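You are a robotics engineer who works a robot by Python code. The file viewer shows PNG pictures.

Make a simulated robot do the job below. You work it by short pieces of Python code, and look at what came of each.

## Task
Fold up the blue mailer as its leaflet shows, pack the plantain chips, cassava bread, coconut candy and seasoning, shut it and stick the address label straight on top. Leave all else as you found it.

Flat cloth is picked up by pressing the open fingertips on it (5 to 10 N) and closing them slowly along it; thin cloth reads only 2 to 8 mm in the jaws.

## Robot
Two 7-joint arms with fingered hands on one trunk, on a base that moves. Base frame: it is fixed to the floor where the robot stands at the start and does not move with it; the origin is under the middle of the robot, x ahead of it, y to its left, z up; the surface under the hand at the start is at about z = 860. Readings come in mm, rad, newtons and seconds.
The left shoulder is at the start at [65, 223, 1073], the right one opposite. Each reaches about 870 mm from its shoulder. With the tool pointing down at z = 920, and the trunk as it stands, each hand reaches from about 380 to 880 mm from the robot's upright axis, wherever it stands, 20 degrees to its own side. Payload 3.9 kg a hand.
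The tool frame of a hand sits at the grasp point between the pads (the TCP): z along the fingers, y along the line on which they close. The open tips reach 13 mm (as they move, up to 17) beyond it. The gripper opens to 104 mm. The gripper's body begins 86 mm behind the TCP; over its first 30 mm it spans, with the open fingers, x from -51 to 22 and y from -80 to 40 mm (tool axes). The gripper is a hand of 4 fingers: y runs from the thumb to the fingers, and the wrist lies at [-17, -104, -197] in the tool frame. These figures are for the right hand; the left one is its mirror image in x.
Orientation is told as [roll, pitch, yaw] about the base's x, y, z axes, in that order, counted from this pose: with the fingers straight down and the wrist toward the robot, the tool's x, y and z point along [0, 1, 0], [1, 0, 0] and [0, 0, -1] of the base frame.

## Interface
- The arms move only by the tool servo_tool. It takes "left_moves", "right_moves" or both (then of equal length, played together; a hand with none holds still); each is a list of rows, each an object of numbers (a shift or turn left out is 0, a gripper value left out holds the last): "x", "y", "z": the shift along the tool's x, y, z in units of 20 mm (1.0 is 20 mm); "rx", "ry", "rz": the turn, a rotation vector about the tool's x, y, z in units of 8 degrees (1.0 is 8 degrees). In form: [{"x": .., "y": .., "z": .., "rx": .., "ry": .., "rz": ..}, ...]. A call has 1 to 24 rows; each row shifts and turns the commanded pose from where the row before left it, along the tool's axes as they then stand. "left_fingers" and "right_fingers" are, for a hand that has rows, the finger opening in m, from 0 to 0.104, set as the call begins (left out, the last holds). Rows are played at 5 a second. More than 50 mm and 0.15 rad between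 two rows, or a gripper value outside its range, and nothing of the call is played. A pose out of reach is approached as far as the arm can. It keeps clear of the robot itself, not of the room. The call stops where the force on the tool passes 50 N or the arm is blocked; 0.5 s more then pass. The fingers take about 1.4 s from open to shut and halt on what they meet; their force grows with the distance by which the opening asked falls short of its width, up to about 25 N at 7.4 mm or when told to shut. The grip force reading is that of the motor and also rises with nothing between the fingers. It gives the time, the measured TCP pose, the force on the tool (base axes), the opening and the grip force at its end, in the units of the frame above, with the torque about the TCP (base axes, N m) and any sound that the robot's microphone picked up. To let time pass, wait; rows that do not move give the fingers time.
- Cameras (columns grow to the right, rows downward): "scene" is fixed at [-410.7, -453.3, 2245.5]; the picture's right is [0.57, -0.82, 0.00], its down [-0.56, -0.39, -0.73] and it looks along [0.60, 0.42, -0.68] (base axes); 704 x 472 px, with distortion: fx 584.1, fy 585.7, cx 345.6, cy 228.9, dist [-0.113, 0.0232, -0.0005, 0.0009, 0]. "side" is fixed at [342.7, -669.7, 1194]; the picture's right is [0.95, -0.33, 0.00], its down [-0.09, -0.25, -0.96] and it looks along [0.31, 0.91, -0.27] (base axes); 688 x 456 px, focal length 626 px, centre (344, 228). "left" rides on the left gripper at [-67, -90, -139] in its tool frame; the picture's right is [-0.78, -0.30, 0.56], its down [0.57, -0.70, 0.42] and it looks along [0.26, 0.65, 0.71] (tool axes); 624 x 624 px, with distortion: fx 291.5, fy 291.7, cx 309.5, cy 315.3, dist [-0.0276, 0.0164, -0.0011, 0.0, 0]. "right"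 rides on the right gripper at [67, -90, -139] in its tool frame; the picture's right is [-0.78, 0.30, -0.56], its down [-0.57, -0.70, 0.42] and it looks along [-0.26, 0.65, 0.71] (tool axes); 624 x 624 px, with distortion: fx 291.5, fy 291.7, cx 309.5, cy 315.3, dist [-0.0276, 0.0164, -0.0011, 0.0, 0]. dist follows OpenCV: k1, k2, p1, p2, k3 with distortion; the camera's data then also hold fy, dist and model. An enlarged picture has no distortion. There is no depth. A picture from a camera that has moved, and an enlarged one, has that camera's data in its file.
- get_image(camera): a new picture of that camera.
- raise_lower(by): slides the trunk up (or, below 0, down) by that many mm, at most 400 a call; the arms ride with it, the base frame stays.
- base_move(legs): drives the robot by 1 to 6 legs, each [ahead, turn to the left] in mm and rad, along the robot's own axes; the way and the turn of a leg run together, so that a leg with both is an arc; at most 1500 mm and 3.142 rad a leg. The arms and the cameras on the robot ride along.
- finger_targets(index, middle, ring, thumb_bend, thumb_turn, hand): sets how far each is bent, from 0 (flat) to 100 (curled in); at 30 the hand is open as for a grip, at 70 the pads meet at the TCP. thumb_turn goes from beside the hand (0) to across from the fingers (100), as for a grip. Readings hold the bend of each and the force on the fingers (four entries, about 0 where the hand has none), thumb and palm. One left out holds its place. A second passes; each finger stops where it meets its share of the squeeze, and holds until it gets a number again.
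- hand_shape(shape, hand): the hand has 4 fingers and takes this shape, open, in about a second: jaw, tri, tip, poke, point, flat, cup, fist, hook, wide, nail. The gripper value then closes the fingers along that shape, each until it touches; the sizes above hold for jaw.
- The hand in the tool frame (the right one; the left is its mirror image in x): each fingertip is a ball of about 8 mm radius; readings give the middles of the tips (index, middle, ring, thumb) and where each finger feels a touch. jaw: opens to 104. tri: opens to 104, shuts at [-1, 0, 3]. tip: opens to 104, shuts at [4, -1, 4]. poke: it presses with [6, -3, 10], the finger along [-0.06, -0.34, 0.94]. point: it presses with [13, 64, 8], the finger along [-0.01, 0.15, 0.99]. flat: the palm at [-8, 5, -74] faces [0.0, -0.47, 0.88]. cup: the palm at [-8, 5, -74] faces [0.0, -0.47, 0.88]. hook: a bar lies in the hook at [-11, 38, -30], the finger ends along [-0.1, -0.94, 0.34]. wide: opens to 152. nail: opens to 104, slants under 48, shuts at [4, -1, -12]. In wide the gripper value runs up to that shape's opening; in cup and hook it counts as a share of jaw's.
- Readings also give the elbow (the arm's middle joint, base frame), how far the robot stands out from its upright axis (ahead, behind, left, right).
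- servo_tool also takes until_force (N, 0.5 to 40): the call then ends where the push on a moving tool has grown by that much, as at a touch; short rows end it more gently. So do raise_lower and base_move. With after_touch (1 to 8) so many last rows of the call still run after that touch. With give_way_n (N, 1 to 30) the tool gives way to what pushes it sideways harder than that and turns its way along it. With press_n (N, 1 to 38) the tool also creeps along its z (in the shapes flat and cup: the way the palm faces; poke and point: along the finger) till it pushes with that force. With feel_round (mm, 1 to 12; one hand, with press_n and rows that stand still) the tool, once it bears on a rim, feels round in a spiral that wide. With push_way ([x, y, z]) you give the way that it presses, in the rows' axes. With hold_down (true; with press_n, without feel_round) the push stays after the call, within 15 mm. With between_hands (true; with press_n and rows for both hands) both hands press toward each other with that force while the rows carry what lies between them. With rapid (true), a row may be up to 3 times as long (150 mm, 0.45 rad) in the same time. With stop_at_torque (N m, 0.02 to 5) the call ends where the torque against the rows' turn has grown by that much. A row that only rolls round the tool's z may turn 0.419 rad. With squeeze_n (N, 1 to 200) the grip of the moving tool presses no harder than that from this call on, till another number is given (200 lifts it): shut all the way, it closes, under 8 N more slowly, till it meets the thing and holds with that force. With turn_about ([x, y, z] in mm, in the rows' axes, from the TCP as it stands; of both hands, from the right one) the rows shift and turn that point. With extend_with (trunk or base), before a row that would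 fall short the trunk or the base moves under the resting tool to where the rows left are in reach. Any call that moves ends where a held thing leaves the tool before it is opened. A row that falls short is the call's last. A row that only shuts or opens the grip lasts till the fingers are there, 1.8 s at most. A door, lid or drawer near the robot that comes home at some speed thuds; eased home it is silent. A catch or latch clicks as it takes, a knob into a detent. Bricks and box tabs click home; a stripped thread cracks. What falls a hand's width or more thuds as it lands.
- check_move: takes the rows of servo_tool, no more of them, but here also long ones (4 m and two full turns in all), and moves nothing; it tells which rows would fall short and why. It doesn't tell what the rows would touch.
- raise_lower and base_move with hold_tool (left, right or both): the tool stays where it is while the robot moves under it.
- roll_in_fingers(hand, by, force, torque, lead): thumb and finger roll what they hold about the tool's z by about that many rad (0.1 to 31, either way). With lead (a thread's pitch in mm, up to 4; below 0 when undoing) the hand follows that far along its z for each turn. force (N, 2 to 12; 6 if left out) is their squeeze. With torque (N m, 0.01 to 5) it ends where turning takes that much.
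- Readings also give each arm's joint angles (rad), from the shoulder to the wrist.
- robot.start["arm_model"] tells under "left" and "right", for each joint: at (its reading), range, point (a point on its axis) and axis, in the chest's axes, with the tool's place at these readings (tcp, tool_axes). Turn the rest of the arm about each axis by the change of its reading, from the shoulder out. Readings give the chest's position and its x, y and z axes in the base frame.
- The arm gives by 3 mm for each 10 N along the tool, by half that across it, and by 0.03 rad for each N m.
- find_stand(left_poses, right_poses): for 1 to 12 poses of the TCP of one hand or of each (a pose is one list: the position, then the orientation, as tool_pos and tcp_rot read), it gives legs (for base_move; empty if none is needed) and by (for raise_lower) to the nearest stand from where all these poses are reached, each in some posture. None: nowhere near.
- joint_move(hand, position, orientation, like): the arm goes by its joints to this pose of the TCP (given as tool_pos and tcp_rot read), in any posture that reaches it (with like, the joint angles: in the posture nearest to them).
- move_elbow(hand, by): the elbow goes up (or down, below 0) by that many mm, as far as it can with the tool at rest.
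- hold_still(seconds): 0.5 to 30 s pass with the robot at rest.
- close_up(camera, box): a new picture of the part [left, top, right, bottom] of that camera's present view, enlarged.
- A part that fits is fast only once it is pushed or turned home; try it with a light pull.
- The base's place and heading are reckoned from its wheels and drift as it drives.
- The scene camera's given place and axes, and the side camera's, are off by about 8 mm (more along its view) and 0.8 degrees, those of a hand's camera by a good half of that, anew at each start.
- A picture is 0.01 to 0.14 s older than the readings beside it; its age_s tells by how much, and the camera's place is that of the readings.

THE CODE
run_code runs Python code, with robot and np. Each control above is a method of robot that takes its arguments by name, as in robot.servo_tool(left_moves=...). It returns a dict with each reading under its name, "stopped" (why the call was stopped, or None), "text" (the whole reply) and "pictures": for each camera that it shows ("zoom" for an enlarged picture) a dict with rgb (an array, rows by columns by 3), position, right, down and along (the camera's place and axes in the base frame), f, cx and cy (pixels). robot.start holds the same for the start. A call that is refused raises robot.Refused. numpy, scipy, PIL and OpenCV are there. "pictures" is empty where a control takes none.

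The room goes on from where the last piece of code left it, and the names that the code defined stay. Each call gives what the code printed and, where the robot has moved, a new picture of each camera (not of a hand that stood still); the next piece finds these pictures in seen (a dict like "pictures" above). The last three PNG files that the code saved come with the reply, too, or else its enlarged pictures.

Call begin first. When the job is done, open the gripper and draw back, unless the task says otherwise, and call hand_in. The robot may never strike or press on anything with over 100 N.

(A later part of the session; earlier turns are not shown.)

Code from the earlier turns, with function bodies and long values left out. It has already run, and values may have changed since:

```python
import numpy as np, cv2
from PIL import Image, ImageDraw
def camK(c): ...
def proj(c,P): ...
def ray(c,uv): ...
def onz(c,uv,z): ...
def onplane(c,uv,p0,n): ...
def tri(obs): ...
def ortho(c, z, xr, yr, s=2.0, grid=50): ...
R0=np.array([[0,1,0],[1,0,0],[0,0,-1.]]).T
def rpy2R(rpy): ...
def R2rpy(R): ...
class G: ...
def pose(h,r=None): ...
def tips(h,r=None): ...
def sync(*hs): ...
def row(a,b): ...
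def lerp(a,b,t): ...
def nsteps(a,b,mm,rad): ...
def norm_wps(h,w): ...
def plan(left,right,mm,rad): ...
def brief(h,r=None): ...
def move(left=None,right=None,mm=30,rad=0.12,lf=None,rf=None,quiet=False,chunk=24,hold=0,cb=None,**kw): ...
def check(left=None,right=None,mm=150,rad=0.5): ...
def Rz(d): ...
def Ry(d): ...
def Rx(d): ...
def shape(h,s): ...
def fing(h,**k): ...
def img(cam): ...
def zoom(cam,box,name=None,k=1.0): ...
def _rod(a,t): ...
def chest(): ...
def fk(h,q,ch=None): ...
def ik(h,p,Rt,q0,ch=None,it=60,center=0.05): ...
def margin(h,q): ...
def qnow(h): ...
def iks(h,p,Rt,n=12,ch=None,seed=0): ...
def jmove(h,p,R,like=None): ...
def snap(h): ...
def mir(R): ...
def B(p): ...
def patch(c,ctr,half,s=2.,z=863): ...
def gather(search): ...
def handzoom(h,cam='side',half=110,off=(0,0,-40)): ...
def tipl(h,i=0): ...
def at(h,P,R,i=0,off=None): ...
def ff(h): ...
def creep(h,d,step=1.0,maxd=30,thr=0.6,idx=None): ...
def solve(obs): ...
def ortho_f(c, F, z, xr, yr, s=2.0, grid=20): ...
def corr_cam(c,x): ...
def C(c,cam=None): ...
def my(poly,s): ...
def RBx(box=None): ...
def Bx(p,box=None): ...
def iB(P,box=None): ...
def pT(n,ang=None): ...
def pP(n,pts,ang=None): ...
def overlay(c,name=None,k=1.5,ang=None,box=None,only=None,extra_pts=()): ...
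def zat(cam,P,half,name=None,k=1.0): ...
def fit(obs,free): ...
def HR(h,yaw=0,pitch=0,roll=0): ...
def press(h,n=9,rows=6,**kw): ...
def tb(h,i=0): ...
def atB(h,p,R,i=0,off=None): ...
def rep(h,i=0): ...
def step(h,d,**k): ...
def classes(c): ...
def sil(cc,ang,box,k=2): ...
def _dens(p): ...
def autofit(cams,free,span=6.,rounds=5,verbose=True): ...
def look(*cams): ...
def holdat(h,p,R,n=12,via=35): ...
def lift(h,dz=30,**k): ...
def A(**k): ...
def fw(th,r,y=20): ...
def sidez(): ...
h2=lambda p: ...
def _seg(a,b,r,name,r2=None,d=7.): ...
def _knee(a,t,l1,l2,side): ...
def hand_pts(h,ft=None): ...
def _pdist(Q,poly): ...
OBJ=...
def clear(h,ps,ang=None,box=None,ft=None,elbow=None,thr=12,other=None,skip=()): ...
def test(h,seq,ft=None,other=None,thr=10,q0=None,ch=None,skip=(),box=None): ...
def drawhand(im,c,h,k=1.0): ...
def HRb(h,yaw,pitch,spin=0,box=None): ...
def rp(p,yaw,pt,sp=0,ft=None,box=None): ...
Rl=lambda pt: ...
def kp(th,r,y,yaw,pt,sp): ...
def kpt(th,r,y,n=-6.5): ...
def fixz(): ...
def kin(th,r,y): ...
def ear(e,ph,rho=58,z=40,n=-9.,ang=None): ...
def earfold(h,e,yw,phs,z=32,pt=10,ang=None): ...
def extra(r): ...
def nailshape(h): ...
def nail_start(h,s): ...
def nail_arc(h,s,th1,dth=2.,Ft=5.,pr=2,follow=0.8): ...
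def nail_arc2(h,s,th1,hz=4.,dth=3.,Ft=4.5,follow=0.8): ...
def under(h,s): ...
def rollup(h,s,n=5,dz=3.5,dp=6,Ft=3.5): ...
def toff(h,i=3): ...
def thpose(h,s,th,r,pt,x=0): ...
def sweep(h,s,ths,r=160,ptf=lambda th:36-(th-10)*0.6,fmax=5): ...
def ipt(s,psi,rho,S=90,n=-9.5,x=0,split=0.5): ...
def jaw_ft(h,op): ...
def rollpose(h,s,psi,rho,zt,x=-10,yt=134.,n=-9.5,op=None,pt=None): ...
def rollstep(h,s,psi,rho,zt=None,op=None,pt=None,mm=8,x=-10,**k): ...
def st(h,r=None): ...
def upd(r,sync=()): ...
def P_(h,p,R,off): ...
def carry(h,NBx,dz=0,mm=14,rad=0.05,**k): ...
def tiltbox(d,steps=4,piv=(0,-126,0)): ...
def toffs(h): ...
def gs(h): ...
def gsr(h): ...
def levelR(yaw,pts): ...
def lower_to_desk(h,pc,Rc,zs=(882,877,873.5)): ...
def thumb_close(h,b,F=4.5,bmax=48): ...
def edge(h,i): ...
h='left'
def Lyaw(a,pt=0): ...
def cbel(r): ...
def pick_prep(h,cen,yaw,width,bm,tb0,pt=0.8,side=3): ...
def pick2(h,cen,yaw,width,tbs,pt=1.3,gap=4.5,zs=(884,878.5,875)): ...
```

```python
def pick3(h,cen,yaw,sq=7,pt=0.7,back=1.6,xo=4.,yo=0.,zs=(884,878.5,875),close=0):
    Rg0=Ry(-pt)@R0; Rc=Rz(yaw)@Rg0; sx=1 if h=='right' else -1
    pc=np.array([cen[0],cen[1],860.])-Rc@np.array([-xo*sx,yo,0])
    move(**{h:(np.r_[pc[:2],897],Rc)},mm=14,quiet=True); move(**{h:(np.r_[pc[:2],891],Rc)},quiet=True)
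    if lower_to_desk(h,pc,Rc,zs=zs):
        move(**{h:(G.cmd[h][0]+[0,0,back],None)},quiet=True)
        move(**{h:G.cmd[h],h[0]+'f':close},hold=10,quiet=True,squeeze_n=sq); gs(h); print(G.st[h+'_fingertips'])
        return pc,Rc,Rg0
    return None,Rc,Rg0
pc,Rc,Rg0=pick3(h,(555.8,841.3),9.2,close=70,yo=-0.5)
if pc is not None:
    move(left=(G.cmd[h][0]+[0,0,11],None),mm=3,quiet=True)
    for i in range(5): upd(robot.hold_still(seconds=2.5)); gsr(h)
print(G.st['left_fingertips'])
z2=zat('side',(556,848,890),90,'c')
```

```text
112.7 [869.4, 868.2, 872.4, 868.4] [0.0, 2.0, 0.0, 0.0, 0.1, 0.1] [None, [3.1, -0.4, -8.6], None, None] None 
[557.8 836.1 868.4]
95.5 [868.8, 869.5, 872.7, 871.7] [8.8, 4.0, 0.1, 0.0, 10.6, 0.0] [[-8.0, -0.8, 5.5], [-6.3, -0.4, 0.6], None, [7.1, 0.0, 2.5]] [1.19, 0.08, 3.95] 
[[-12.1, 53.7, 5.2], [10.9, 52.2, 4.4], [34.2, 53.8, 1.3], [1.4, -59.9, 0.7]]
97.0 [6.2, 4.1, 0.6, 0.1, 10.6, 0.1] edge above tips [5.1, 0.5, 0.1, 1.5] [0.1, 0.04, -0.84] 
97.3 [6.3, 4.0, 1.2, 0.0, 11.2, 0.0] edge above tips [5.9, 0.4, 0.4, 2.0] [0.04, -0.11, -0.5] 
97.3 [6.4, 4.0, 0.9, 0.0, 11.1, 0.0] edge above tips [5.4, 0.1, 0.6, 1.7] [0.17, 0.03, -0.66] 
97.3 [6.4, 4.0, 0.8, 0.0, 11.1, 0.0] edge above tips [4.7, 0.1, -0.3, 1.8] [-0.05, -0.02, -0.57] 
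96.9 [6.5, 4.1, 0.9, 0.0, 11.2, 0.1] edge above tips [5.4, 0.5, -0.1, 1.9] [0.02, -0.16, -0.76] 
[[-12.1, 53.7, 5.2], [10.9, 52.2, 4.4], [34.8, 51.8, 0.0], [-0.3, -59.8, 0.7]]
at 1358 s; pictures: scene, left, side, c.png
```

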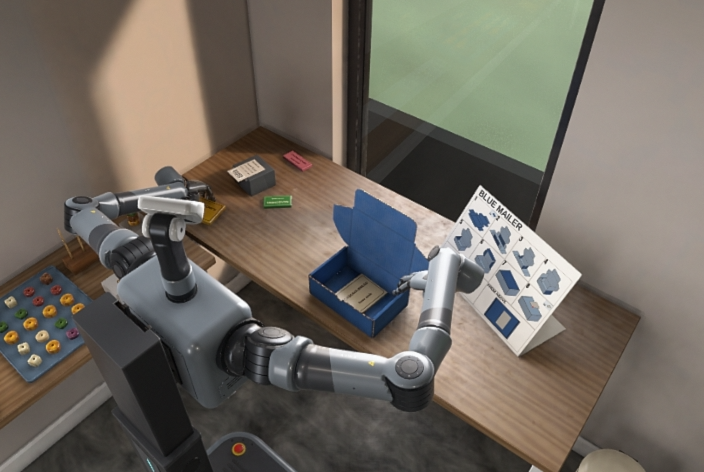

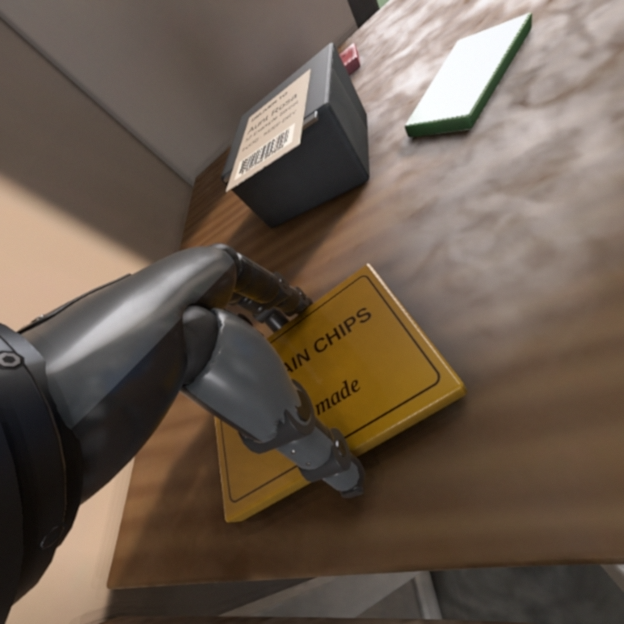

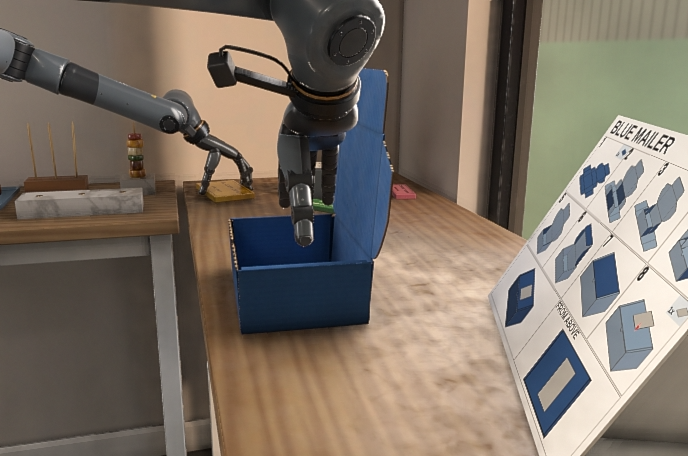

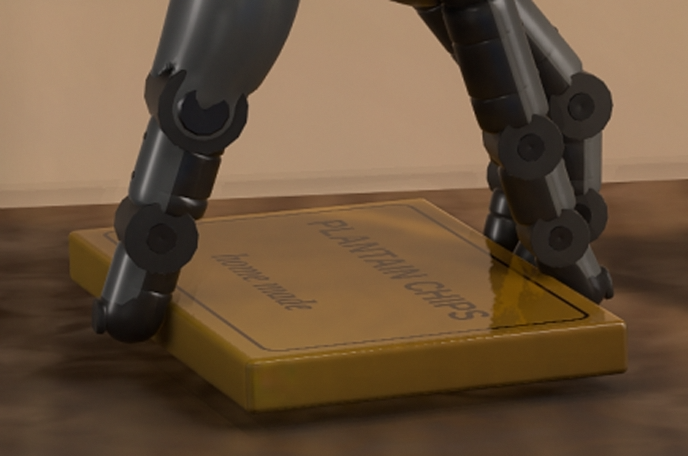

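```python
c1=look('left')[0]
Rp=Rz(G.box['yaw'])@Rg0
move(left=[(np.array([570,700,886.]),Rz(0)@Rg0),(np.array([580,420,886.]),Rp)],mm=16,rad=0.06); gsr(h); print(qnow(h))
upd(robot.hold_still(seconds=1.5)); gsr(h)
c2=look('left')[0]
W=Image.new('RGB',(1000,560)); 
for i,c in enumerate((c1,c2)): W.paste(Image.fromarray(c['rgb']).crop((220,250,470,530)).resize((500,560),Image.LANCZOS),(500*i,0))
W.save('a.png')
test(h,[((Bx((0,245,120)),Rp),G.ang,'p0'),((Bx((0,120,120)),Rp),G.ang,'p0'),((Bx((0,-4,120)),Rp),G.ang,'p1'),((Bx((3,-4,70)),Rp),G.ang,'p2'),((Bx((3,-4,28)),Rp),G.ang,'p3')],thr=25,skip=('desk','base'),other=pose('right'))
```

```text
L p=[581.0, 420.3, 886.4] err=[1.0, 0.3, 0.4] rerr=0.3 F=[0.9, -1.1, 0.3] w=98.3 ff=[6.4, 4.0, 1.4, 0.0, 11.6, 0.1] elb=[227.0, 692.0, 1052.0]
98.3 [6.4, 4.0, 1.4, 0.0, 11.6, 0.1] edge above tips [4.0, -0.4, 1.1, 1.5] None 
[ 0.394  0.88  -0.728  2.004  0.38  -1.22   0.97 ]
98.3 [6.3, 4.1, 1.5, 0.0, 11.6, 0.1] edge above tips [4.2, 0.2, 0.9, 1.7] [0.0, -0.01, -0.64] 
p0 m0.35(j4) 
p0 m0.43(j4) WL/midD:24 WL/midM:24 WL/ringM:24 IL/idxTip:25 ML/idxTip:25
p1 m0.65(j6) lid/midD:24 lid/midM:24 lid/ringM:24
p2 m0.66(j6) F/thTip:16 K/midD:17 K/midM:17 lid/midD:17 lid/midM:17 K/ringM:18 lid/ringM:18 F/thD:19 F/thM:25
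p3 m0.67(j6) K/midD:13 K/midM:13 K/ringM:14 F/thTip:16 F/thD:18 lid/midM:21 lid/midP:21 lid/ringP:21 F/thM:22
at 1366 s; pictures: scene, left, side, a.png
```

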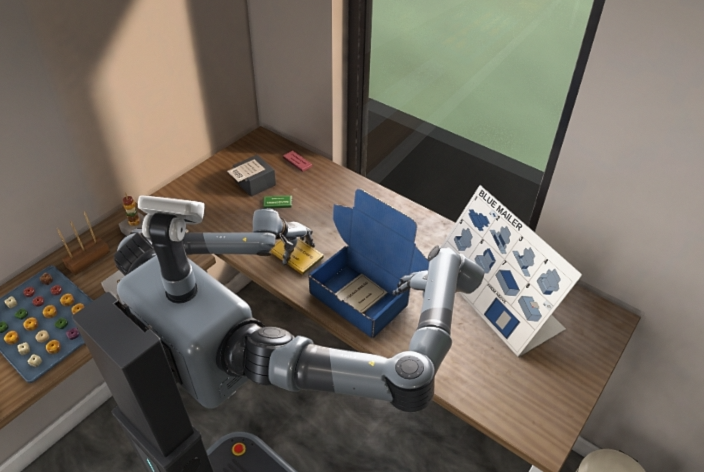

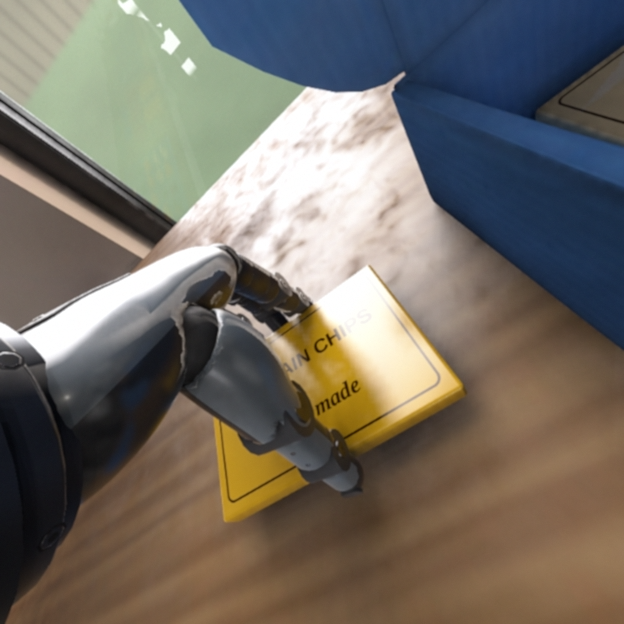

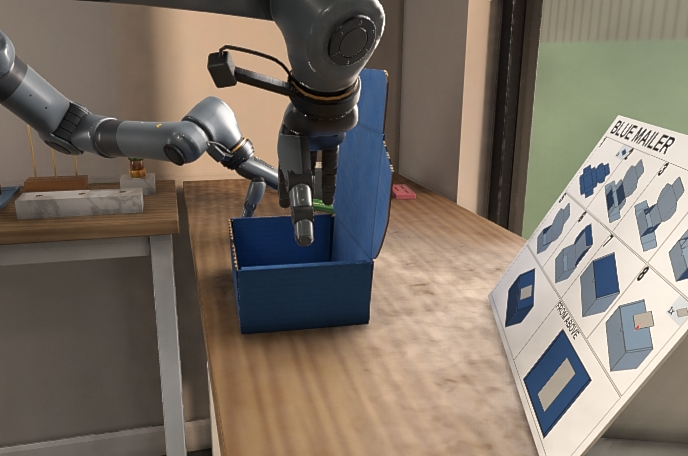

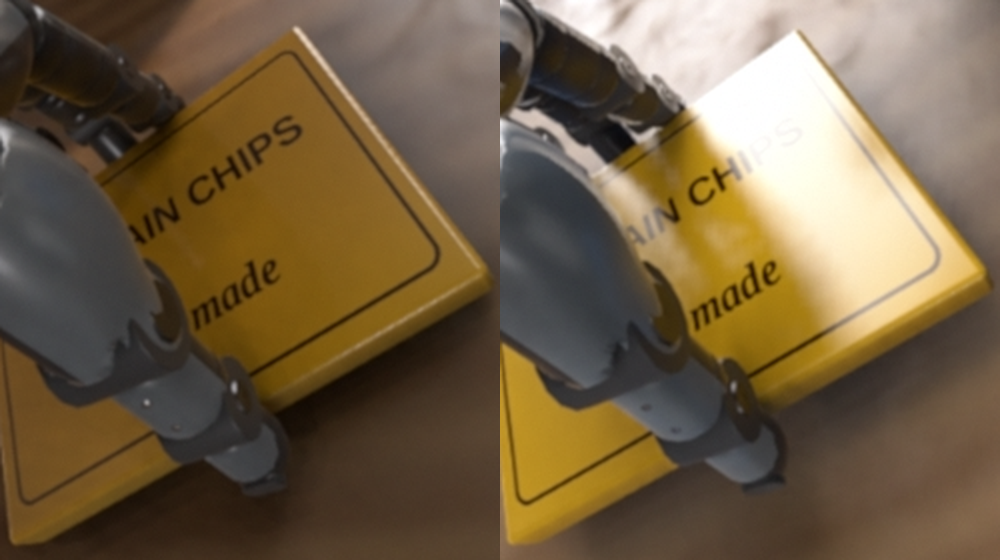

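```python
step('right',(0,-50,0),mm=25)
b0=iB(G.cmd[h][0])
move(left=[(Bx((0,b0[1]-15,118)),Rp),(Bx((0,-4,118)),Rp),(Bx((2,-4,95)),Rp)],mm=13,quiet=True); gsr(h)
if ff(h)[4]>6 and not G.st['stopped']:
    move(left=(Bx((2,-4,38)),Rp),mm=9,quiet=True); gsr(h)
    for z in (33,30,28,26.5,25):
        move(left=(Bx((2,-4,z)),Rp),mm=5,quiet=True,hold=3); print(z,G.st['left_mean force'],ff(h))
        if G.st['left_mean force'][2]>0.5: break
cs=look('scene'); z=zat('scene',Bx((0,0,40)),170,'a')
```

```text
98.3 [6.6, 3.3, 1.5, 0.0, 11.5, 0.1] edge above tips [3.0, -0.6, -0.4, 1.3] None 
98.2 [6.4, 3.7, 1.3, 0.0, 11.3, 0.0] edge above tips [2.3, -0.4, 1.4, 1.6] None 
33 [-0.32, -0.18, -1.05] [ 6.3  3.8  1.3  0.  11.3  0. ]
30 [0.42, -0.02, 0.15] [ 7.3  3.7  1.4  0.  11.5  0. ]
28 [0.24, 0.63, 0.87] [ 7.9  3.6  1.4  0.  11.4  0.1]
at 1378 s; pictures: scene, right, left, side, a.png
```

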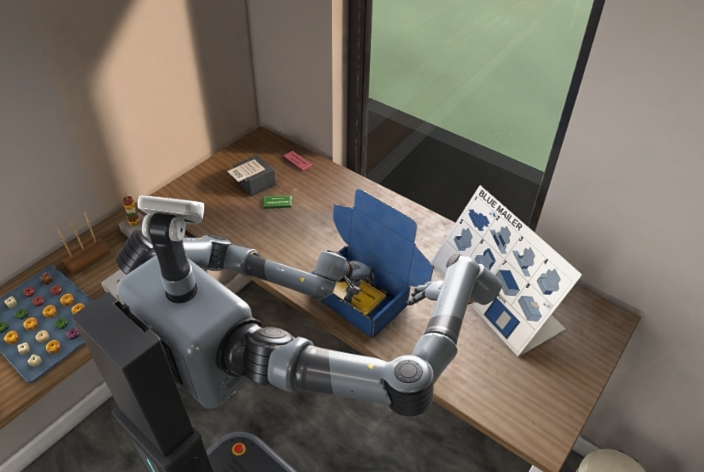

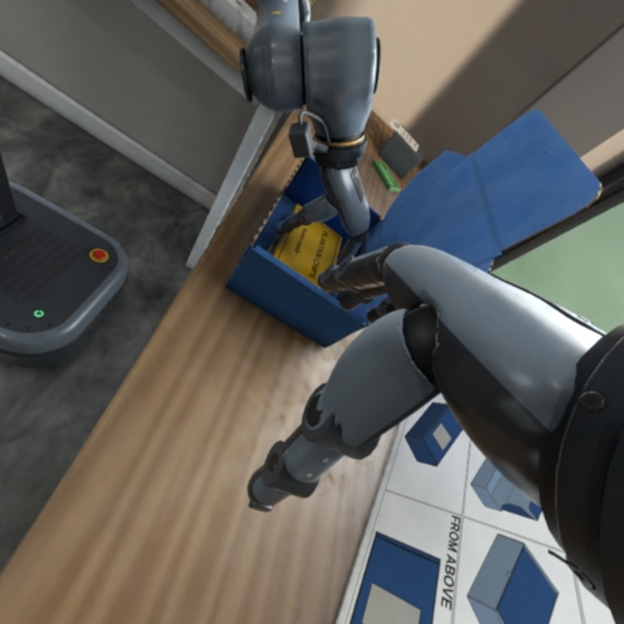

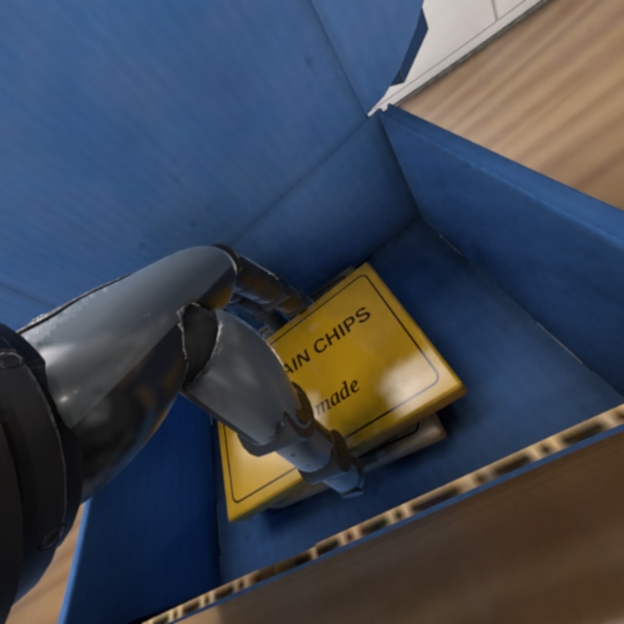

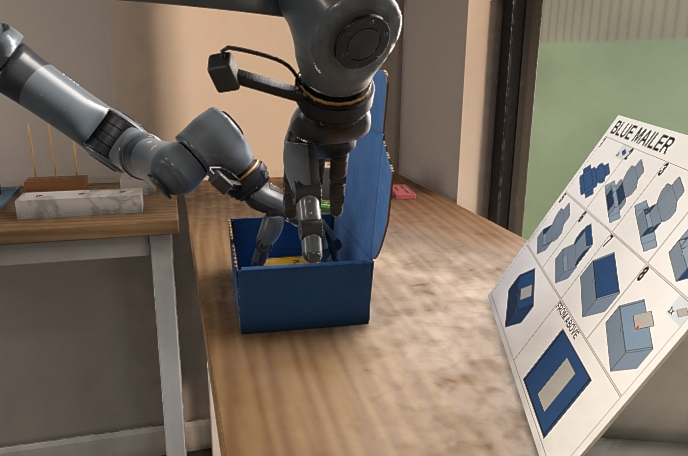

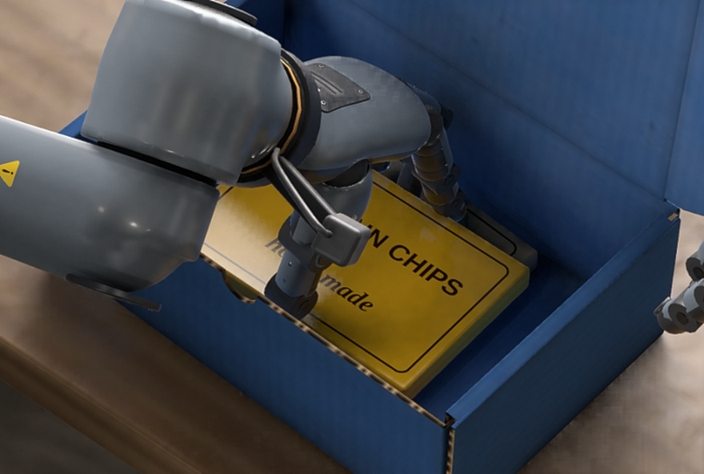

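```python
move(left=G.cmd[h],lf=106,hold=4,quiet=True); gs(h)
step(h,(0,0,25),mm=7); gs(h)
step(h,(-4,0,80),mm=16)
z=zat('scene',Bx((0,0,40)),170,'a')
move(left=[(Bx((-4,250,135)),Rp),(np.array([680,560,980.]),Lyaw(20))],mm=25,rad=0.08,quiet=True)
shape(h,'jaw')
move(left=(np.array([735,635,945.]),Lyaw(41)),mm=20,lf=68,squeeze_n=200); print(qnow(h),clear(h,pose(h),elbow=np.array(G.st['left_elbow']),thr=50))
cs=look('left'); ortho(C('left'),872,(660,840),(560,740),3.5,20).save('b.png'); print(G.st['left_fingertips'])
```

```text
105.5 [888.5, 886.2, 890.2, 888.5] [0.0, 0.0, 0.0, 0.0, 0.5, 0.0] [None, None, None, [8.9, -1.4, 1.6]] [-0.24, 0.28, 0.41] 
105.6 [913.0, 910.7, 914.8, 912.3] [0.0, 0.0, 0.0, 0.0, 0.0, 0.1] [None, None, None, None] None 
L p=[736.7, 635.1, 946.3] err=[1.7, 0.1, 1.3] rerr=0.2 F=[-0.5, 0.0, -0.1] w=69.1 ff=[0.1, 0.0, 0.1, 0.1, 0.0, 0.0] elb=[308.0, 657.0, 1102.0]
[ 0.74   0.813 -0.569  1.269  0.438 -1.384  1.19 ] disp/ringD:44 disp/ringM:44 disp/ringTip:45
[[-11.2, 40.7, 4.3], [10.7, 42.5, 3.9], [32.5, 42.0, 0.1], [0.1, -42.2, 2.8]]
at 1390 s; pictures: scene, left, side, a.png, b.png
```

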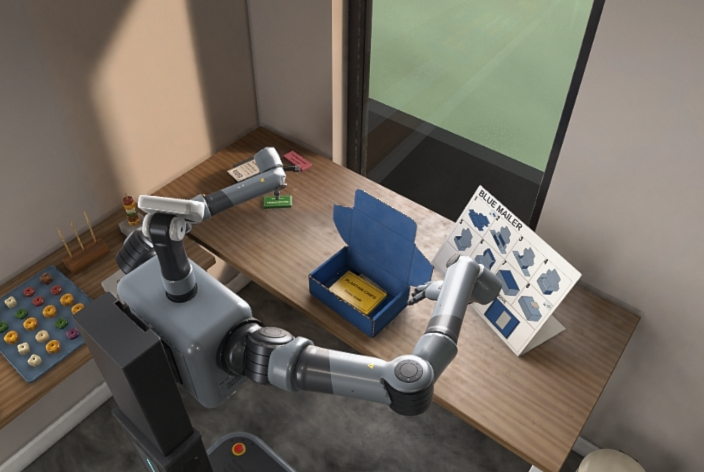

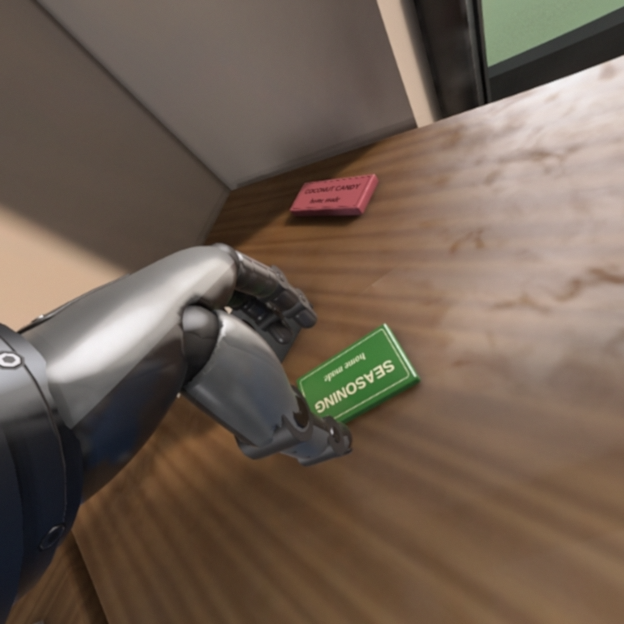

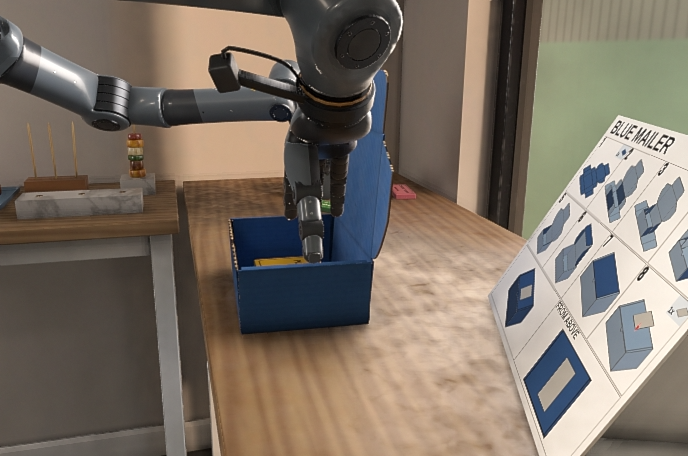

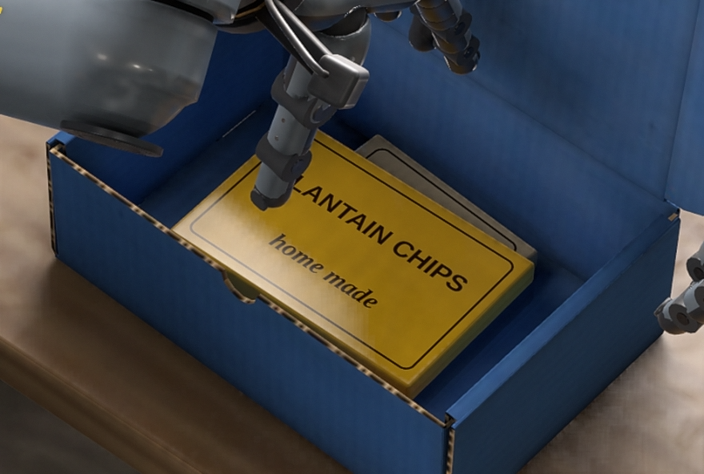

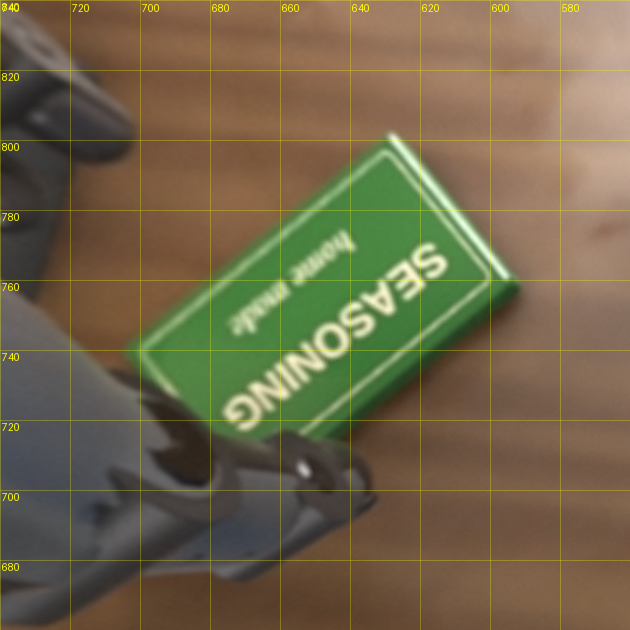

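```python
test(h,[((np.array([752,646,z]),Lyaw(39.3)),G.ang,str(z)) for z in (900,872)],thr=30,skip=('desk','seas'))
pc,Rc,Rg0=pick3(h,(749.5,649.8),39.3,close=30,pt=0.5,back=0.8,zs=(884,878.5,876))
if pc is not None:
    move(left=(G.cmd[h][0]+[0,0,11],None),mm=3,quiet=True)
    for i in range(3): upd(robot.hold_still(seconds=2)); gsr(h)
print(G.st['left_fingertips'])
z2=zat('scene',(750,650,890),90,'c')
```

```text
900 m0.80(j6) disp/ringM:18 disp/ringP:18 disp/ringD:21
872 m0.87(j6) disp/ringM:18 disp/ringP:18 disp/ringD:21
68.8 [870.0, 870.3, 873.9, 869.8] [0.0, 0.0, 0.0, 0.1, 3.1, 0.0] [None, None, None, [-1.4, -6.1, -9.0]] None 
[749.8 644.5 873.6]
49.7 [869.9, 869.9, 873.2, 870.6] [3.6, 2.3, 1.0, 0.1, 8.2, 0.1] [[-4.9, -3.6, 0.8], [-4.3, -3.3, 0.2], [-5.1, -4.9, -0.1], [4.5, 3.3, -0.7]] [-0.03, -0.34, 2.24] 
[[-10.4, 31.4, 4.3], [11.2, 30.7, 4.2], [32.1, 31.0, 0.8], [-0.3, -37.3, 2.6]]
49.6 [3.6, 2.1, 1.2, 0.0, 7.0, 0.0] edge above tips [0.4, 0.2, -0.5, -0.3] [-0.15, 0.11, -0.32] 
50.5 [3.2, 2.9, 1.1, 0.1, 7.4, 0.0] edge above tips [-0.0, 0.5, -1.5, -0.0] [0.06, 0.07, -0.44] 
50.1 [3.2, 2.9, 0.6, 0.1, 6.7, 0.0] edge above tips [0.2, 0.7, -0.5, -0.2] [0.02, -0.03, -0.43] 
[[-10.2, 32.2, 3.9], [11.2, 30.7, 4.2], [31.2, 31.3, -0.3], [-0.4, -37.9, 2.9]]
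at 1408 s; pictures: scene, left, side, c.png
```

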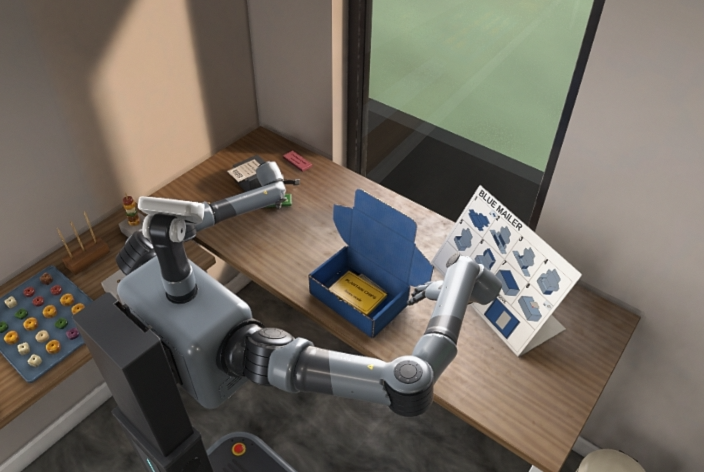

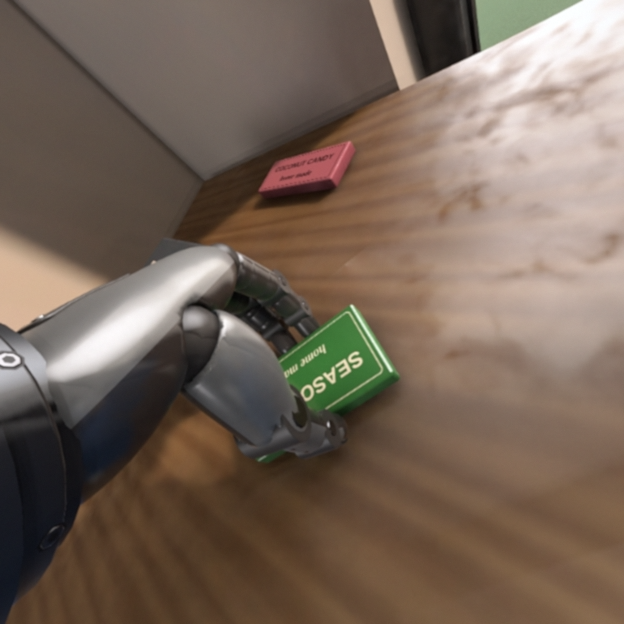

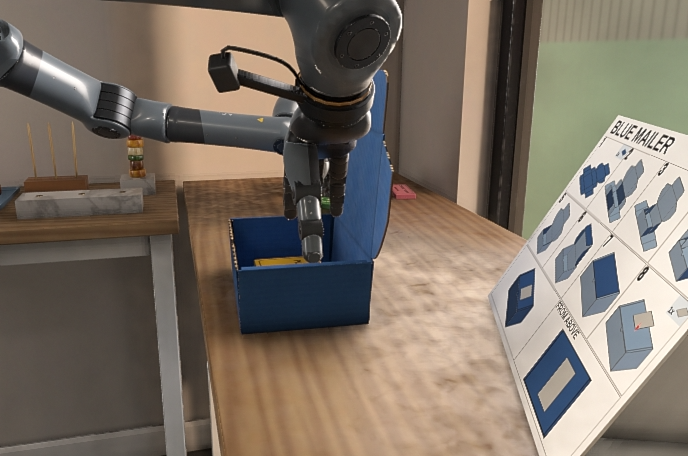

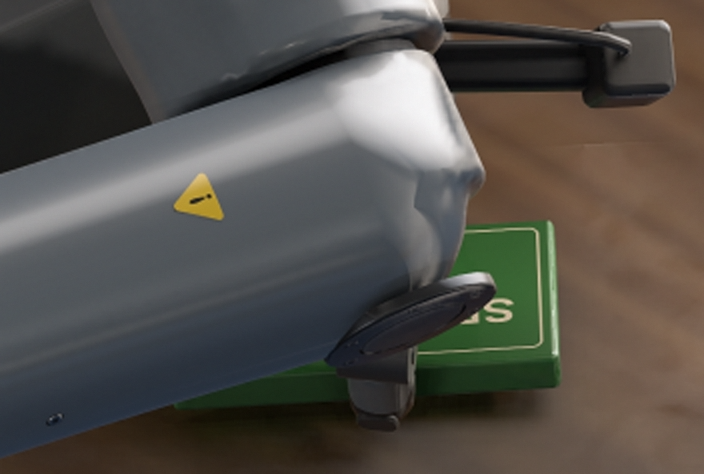

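```python
c1=look('left')[0]
Rp=Rz(G.box['yaw']-90)@Rg0
move(left=[(np.array([700,590,886.]),Rz(25)@Rg0),(np.array([640,500,886.]),Rz(-35)@Rg0)],mm=16,rad=0.09); gsr(h)
move(left=[(Bx((0,250,27)),Rp)],mm=16,rad=0.09); gsr(h); print(qnow(h))
c2=look('left')[0]
W=Image.new('RGB',(1000,560)); 
for i,c in enumerate((c1,c2)): W.paste(Image.fromarray(c['rgb']).crop((220,250,470,530)).resize((500,560),Image.LANCZOS),(500*i,0))
W.save('a.png')
test(h,[((Bx((-4,200,115)),Rp),G.ang,'p0'),((Bx((-4,100,115)),Rp),G.ang,'p0'),((Bx((-2,-45,115)),Rp),G.ang,'p1'),((Bx((-2,-45,44)),Rp),G.ang,'p3')],thr=25,skip=('desk','base'),other=pose('right'))
```

```text
L p=[637.4, 497.8, 883.2] err=[-2.6, -2.2, -2.8] rerr=0.2 F=[-0.3, 0.0, -0.6] w=50.1 ff=[3.1, 2.8, 0.9, 0.0, 6.9, 0.0] elb=[244.0, 720.0, 1108.0]
50.1 [3.1, 2.8, 0.9, 0.0, 6.9, 0.0] edge above tips [-0.3, -0.4, -3.0, -0.3] None 
L p=[578.0, 414.3, 883.4] err=[-0.2, -1.2, -3.6] rerr=0.2 F=[0.3, -0.3, -0.1] w=49.6 ff=[3.3, 2.9, 0.7, 0.0, 6.9, 0.1] elb=[294.0, 678.0, 1108.0]
49.6 [3.3, 2.9, 0.7, 0.0, 6.9, 0.1] edge above tips [-0.5, 0.2, -2.2, -0.4] None 
[ 0.714  0.923 -0.716  1.576  1.702 -1.257 -1.063]
p0 m0.73(j6) 
p0 m0.80(j4) ML/thTip:22 SL/thTip:22
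p1 m0.87(j2) 
p3 m0.81(j2) IR/ringM:12 IR/ringP:12 MR/ringM:12 MR/ringP:12 IR/midP:14 MR/midP:14 eKR/ringM:15 eKR/ringP:15 eKR/midP:18
at 1414 s; pictures: scene, left, side, a.png
```

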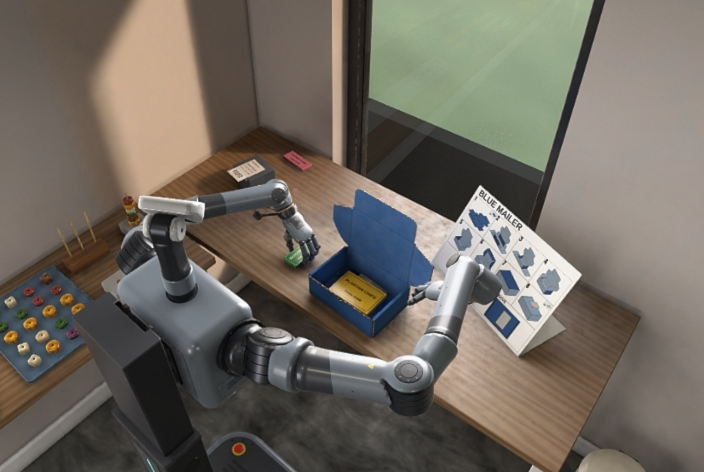

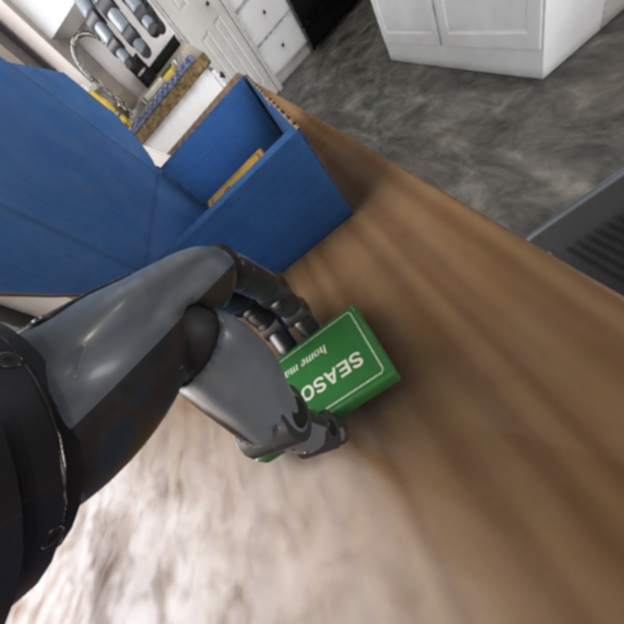

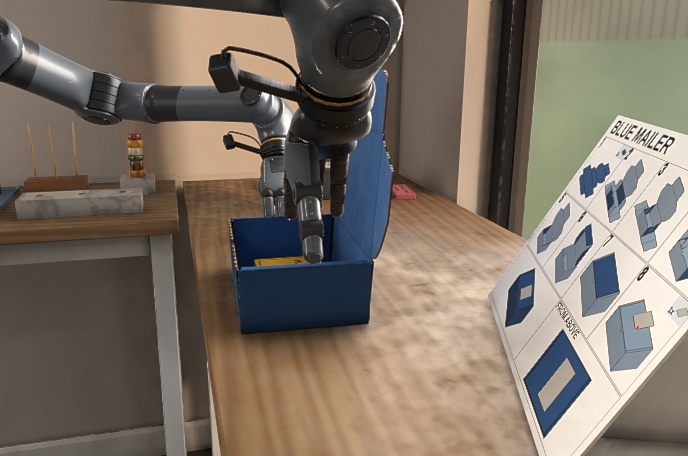

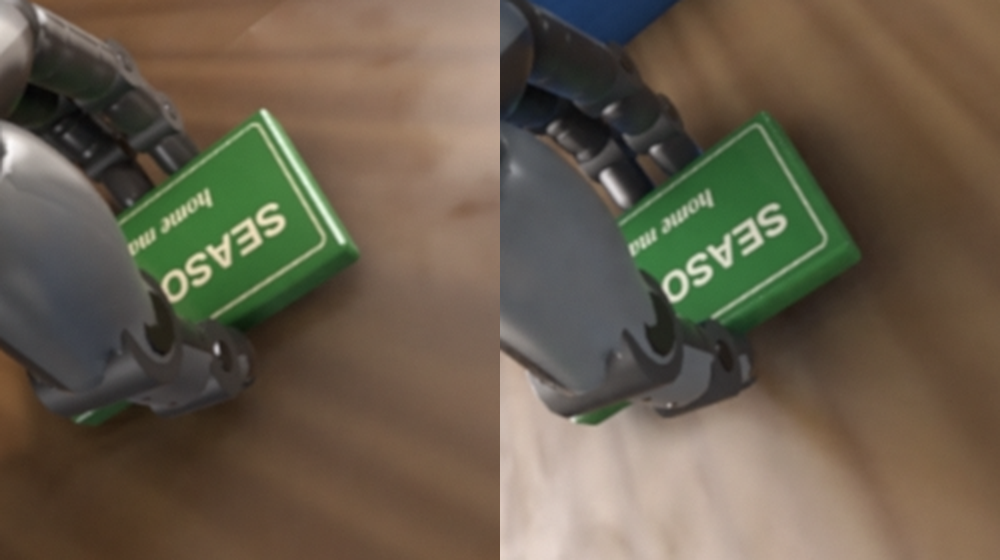

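```python
move(left=[(Bx((-4,225,115)),Rp),(Bx((-4,-42,115)),Rp),(Bx((-2,-42,56)),Rp)],mm=14,quiet=True); gsr(h)
def setdown(h,xy,Rp,zs,thr=0.5):
    for z in zs:
        move(**{h:(Bx((xy[0],xy[1],z)),Rp)},mm=5,quiet=True,hold=3); print(z,G.st[h+'_mean force'],ff(h))
        if G.st[h+'_mean force'][2]>thr: return True
if ff(h)[4]>4 and not G.st['stopped']:
    if setdown(h,(-2,-42),Rp,(50,47,45,43.5,42,40.5),0.7):
        move(left=G.cmd[h],lf=64,hold=4,quiet=True); gs(h)
        step(h,(0,0,22),mm=7); gs(h); step(h,(-4,20,75),mm=16)
        move(left=(Bx((-10,260,150)),Rp),mm=25,quiet=True)
cs=look('scene'); z=zat('scene',Bx((0,0,40)),170,'a')
```

```text
50.3 [3.5, 2.8, 0.5, 0.1, 6.9, 0.0] edge above tips [-0.1, 0.2, -1.3, -0.0] None 
50 [-0.19, 0.36, -0.66] [3.4 2.9 0.5 0.1 6.9 0. ]
47 [0.08, 0.0, -0.75] [3.4 2.8 0.5 0.  6.9 0. ]
45 [0.15, 0.23, 2.58] [3.7 2.9 0.5 0.  8.4 0. ]
65.7 [897.4, 897.9, 902.4, 899.0] [0.1, 0.0, 0.0, 0.0, 1.9, 0.0] [None, None, None, [-3.0, 7.2, -9.2]] [0.16, -0.29, 2.35] 
63.8 [918.9, 919.3, 923.8, 920.4] [0.0, 0.1, 0.0, 0.0, 0.0, 0.1] [None, None, None, None] None
at 1433 s; pictures: scene, left, side, a.png
```

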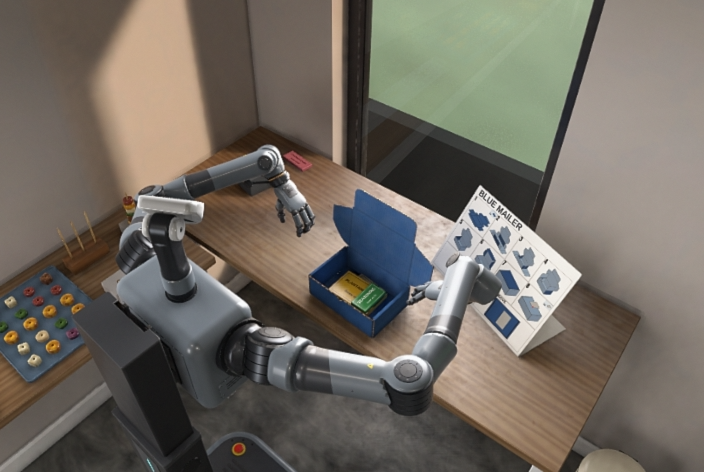

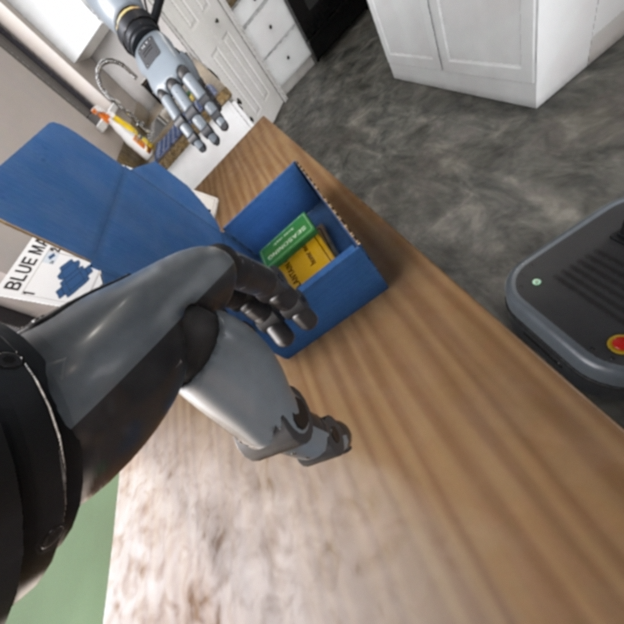

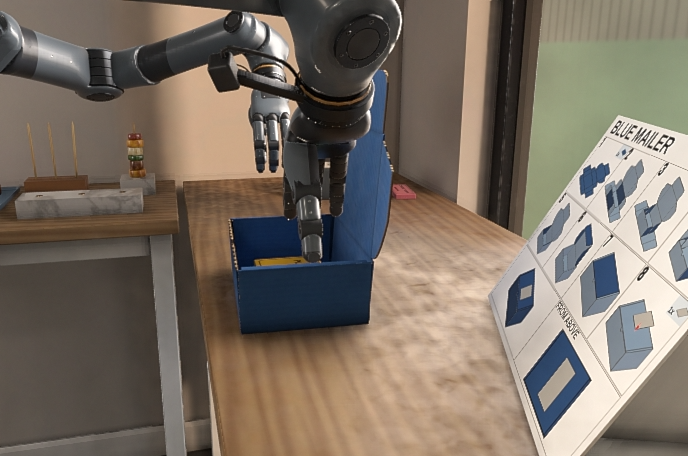

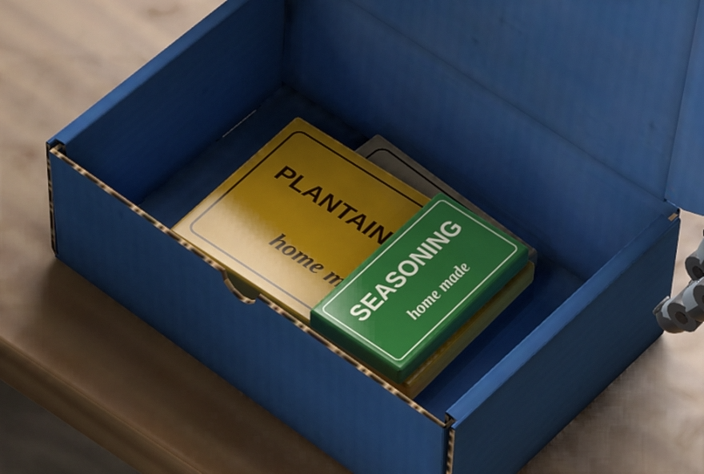

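```python
OBJ.pop('seas',None); OBJ.pop('chips',None)
cand=np.array([973,737,873.]); Rc=Lyaw(-12,0.5)
print(robot.find_stand(left_poses=[list(map(float,cand))+list(map(float,R2rpy(Rc))),list(map(float,cand+[0,0,80]))+list(map(float,R2rpy(Rc)))])['text'])
t0,Rch=chest()
for d,turn,dz in ((200,0,0),(250,0,0),(250,0,-80),(280,0,-80),(300,0,0),(220,-0.25,-80),(250,0.2,-80)):
    hd=-0.094+turn/2
    ch=(t0+np.array([d*np.cos(hd),d*np.sin(hd),dz]),Rz(np.degrees(turn))@Rch)
    print(d,turn,dz,end=' '); q=test('left',[((cand,Rc),G.ang,'')],ft=jaw_ft('left',62),thr=60,skip=('desk','candy'),ch=ch,q0=np.array([0.7,0.8,-0.6,1.0,0.5,-1.0,0.5])); print('   ',np.round(q,2),np.round(fk('left',q,ch)[2][[1,3,5]]).tolist())
cs=look('left','right'); z=zat('left',(300,250,100),500,'a')
```

```text
legs: [[0.0, 0.464], [335.4, 0.0], [0.0, -0.464]]
by: 0.0
200 0 0  UNREACH 27 1 
    [ 1.09  0.76 -0.77  0.24  1.61 -0.83 -0.68] [[301.0, 479.0, 1234.0], [561.0, 590.0, 1165.0], [854.0, 759.0, 1065.0]]
250 0 0  m0.78(j4) 
    [ 0.71  0.92 -0.39  0.82  1.25 -0.9  -0.39] [[346.0, 477.0, 1228.0], [544.0, 658.0, 1116.0], [873.0, 775.0, 1069.0]]
250 0 -80  m0.96(j4) 
    [ 0.72  1.04 -0.38  1.    1.26 -1.02 -0.27] [[346.0, 477.0, 1148.0], [533.0, 682.0, 1062.0], [873.0, 775.0, 1069.0]]
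280 0 -80  m0.99(j6) 
    [ 0.56  1.13 -0.33  1.2   1.28 -1.01 -0.19] [[374.0, 475.0, 1147.0], [528.0, 705.0, 1057.0], [873.0, 775.0, 1069.0]]
300 0 0  m1.13(j6) 
    [ 0.44  1.06 -0.33  1.18  1.25 -0.88 -0.23] [[392.0, 473.0, 1225.0], [531.0, 699.0, 1106.0], [873.0, 775.0, 1069.0]]
220 -0.25 -80  m0.75(j4) 
    [ 0.51  1.21 -0.12  0.79  1.38 -1.04 -0.47] [[359.0, 422.0, 1146.0], [553.0, 626.0, 1077.0], [873.0, 775.0, 1069.0]]
250 0.2 -80  m0.76(j4) 
    [ 1.02  0.73 -0.56  0.79  1.17 -1.01 -0.28] [[307.0, 517.0, 1153.0], [534.0, 679.0, 1069.0], [873.0, 775.0, 1069.0]]
at 1433 s; pictures: scene, side, a.png
```

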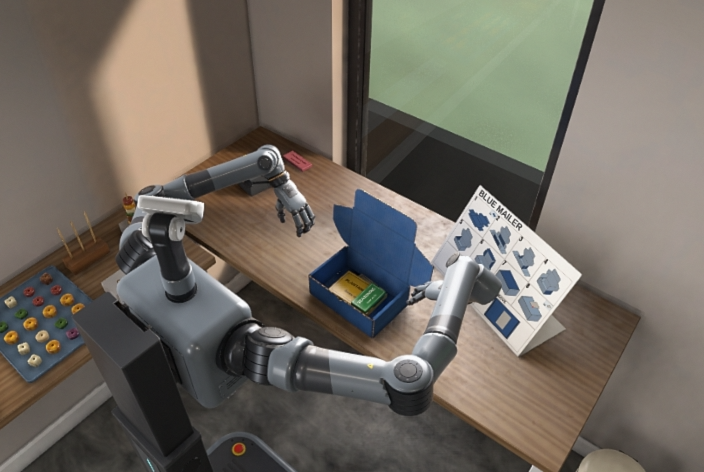

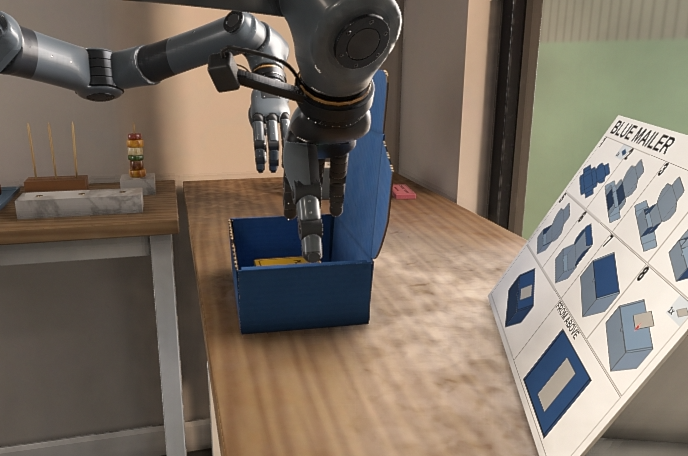

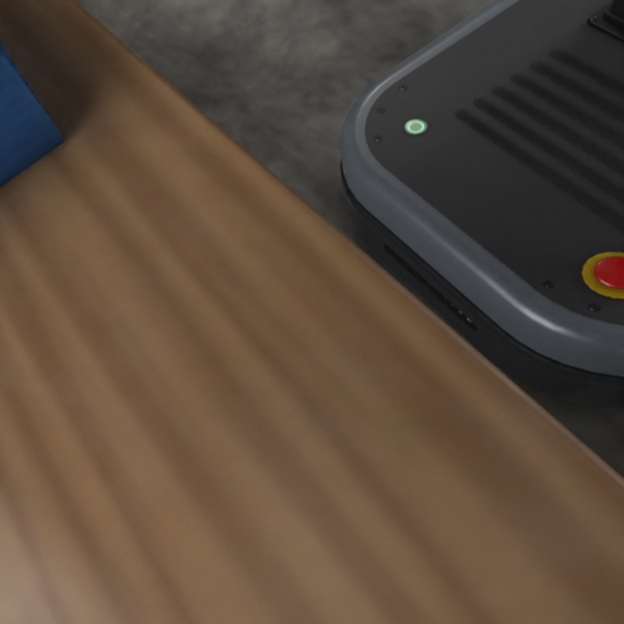

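```python
move(left=[(np.array([600,540,1020.]),Lyaw(-70)),(np.array([650,620,1020.]),Lyaw(-20))],right=[(np.array([460,-170,1070.]),HR('right',80,0)),(np.array([420,-230,1080.]),HR('right',75,0))],mm=25,rad=0.1,lf=64)
print(qnow('left'),qnow('right'))
for d in (80,160,250):
    sh=np.array([d*np.cos(-.094),d*np.sin(-.094),0])
    for hh in ('left','right'): print(d,hh,clear(hh,(pose(hh)[0]+sh,pose(hh)[1]),elbow=np.array(G.st[hh+'_elbow'])+sh,thr=90,skip=('desk',)))
r=upd(robot.base_move(legs=[[160,0]]),('left','right')); print(r['stopped'],r['robot x, y, heading'],extra(r))
cs=look('side','scene')
z=zat('scene',(350,250,950),330,'a')
```

```text
L p=[649.6, 620.0, 1021.2] err=[-0.4, 0.0, 1.2] rerr=0.5 F=[0.0, 0.2, 0.2] w=63.8 ff=[0.0, 0.0, 0.1, 0.0, 0.0, 0.0] elb=[217.0, 764.0, 1202.0]
R p=[420.2, -232.3, 1080.8] err=[0.2, -2.3, 0.8] rerr=0.2 F=[0.8, 0.2, 1.1] w=125.1 ff=[0.0, 0.0, 0.1, 0.0, 0.0, 0.0] elb=[67.0, -218.0, 1314.0]
[ 0.572  1.426 -0.534  1.765  1.368 -0.963  0.218] [ 1.011  1.845 -1.037  1.538  2.491 -1.395 -1.377]
80 left 
80 right 
160 left 
160 right 
250 left 
250 right leaflet/ringTip:74 leaflet/ringD:79 leaflet/ringM:83
None [150.2, 271.5, -0.091] []
at 1438 s; pictures: scene, right, left, side, a.png
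```

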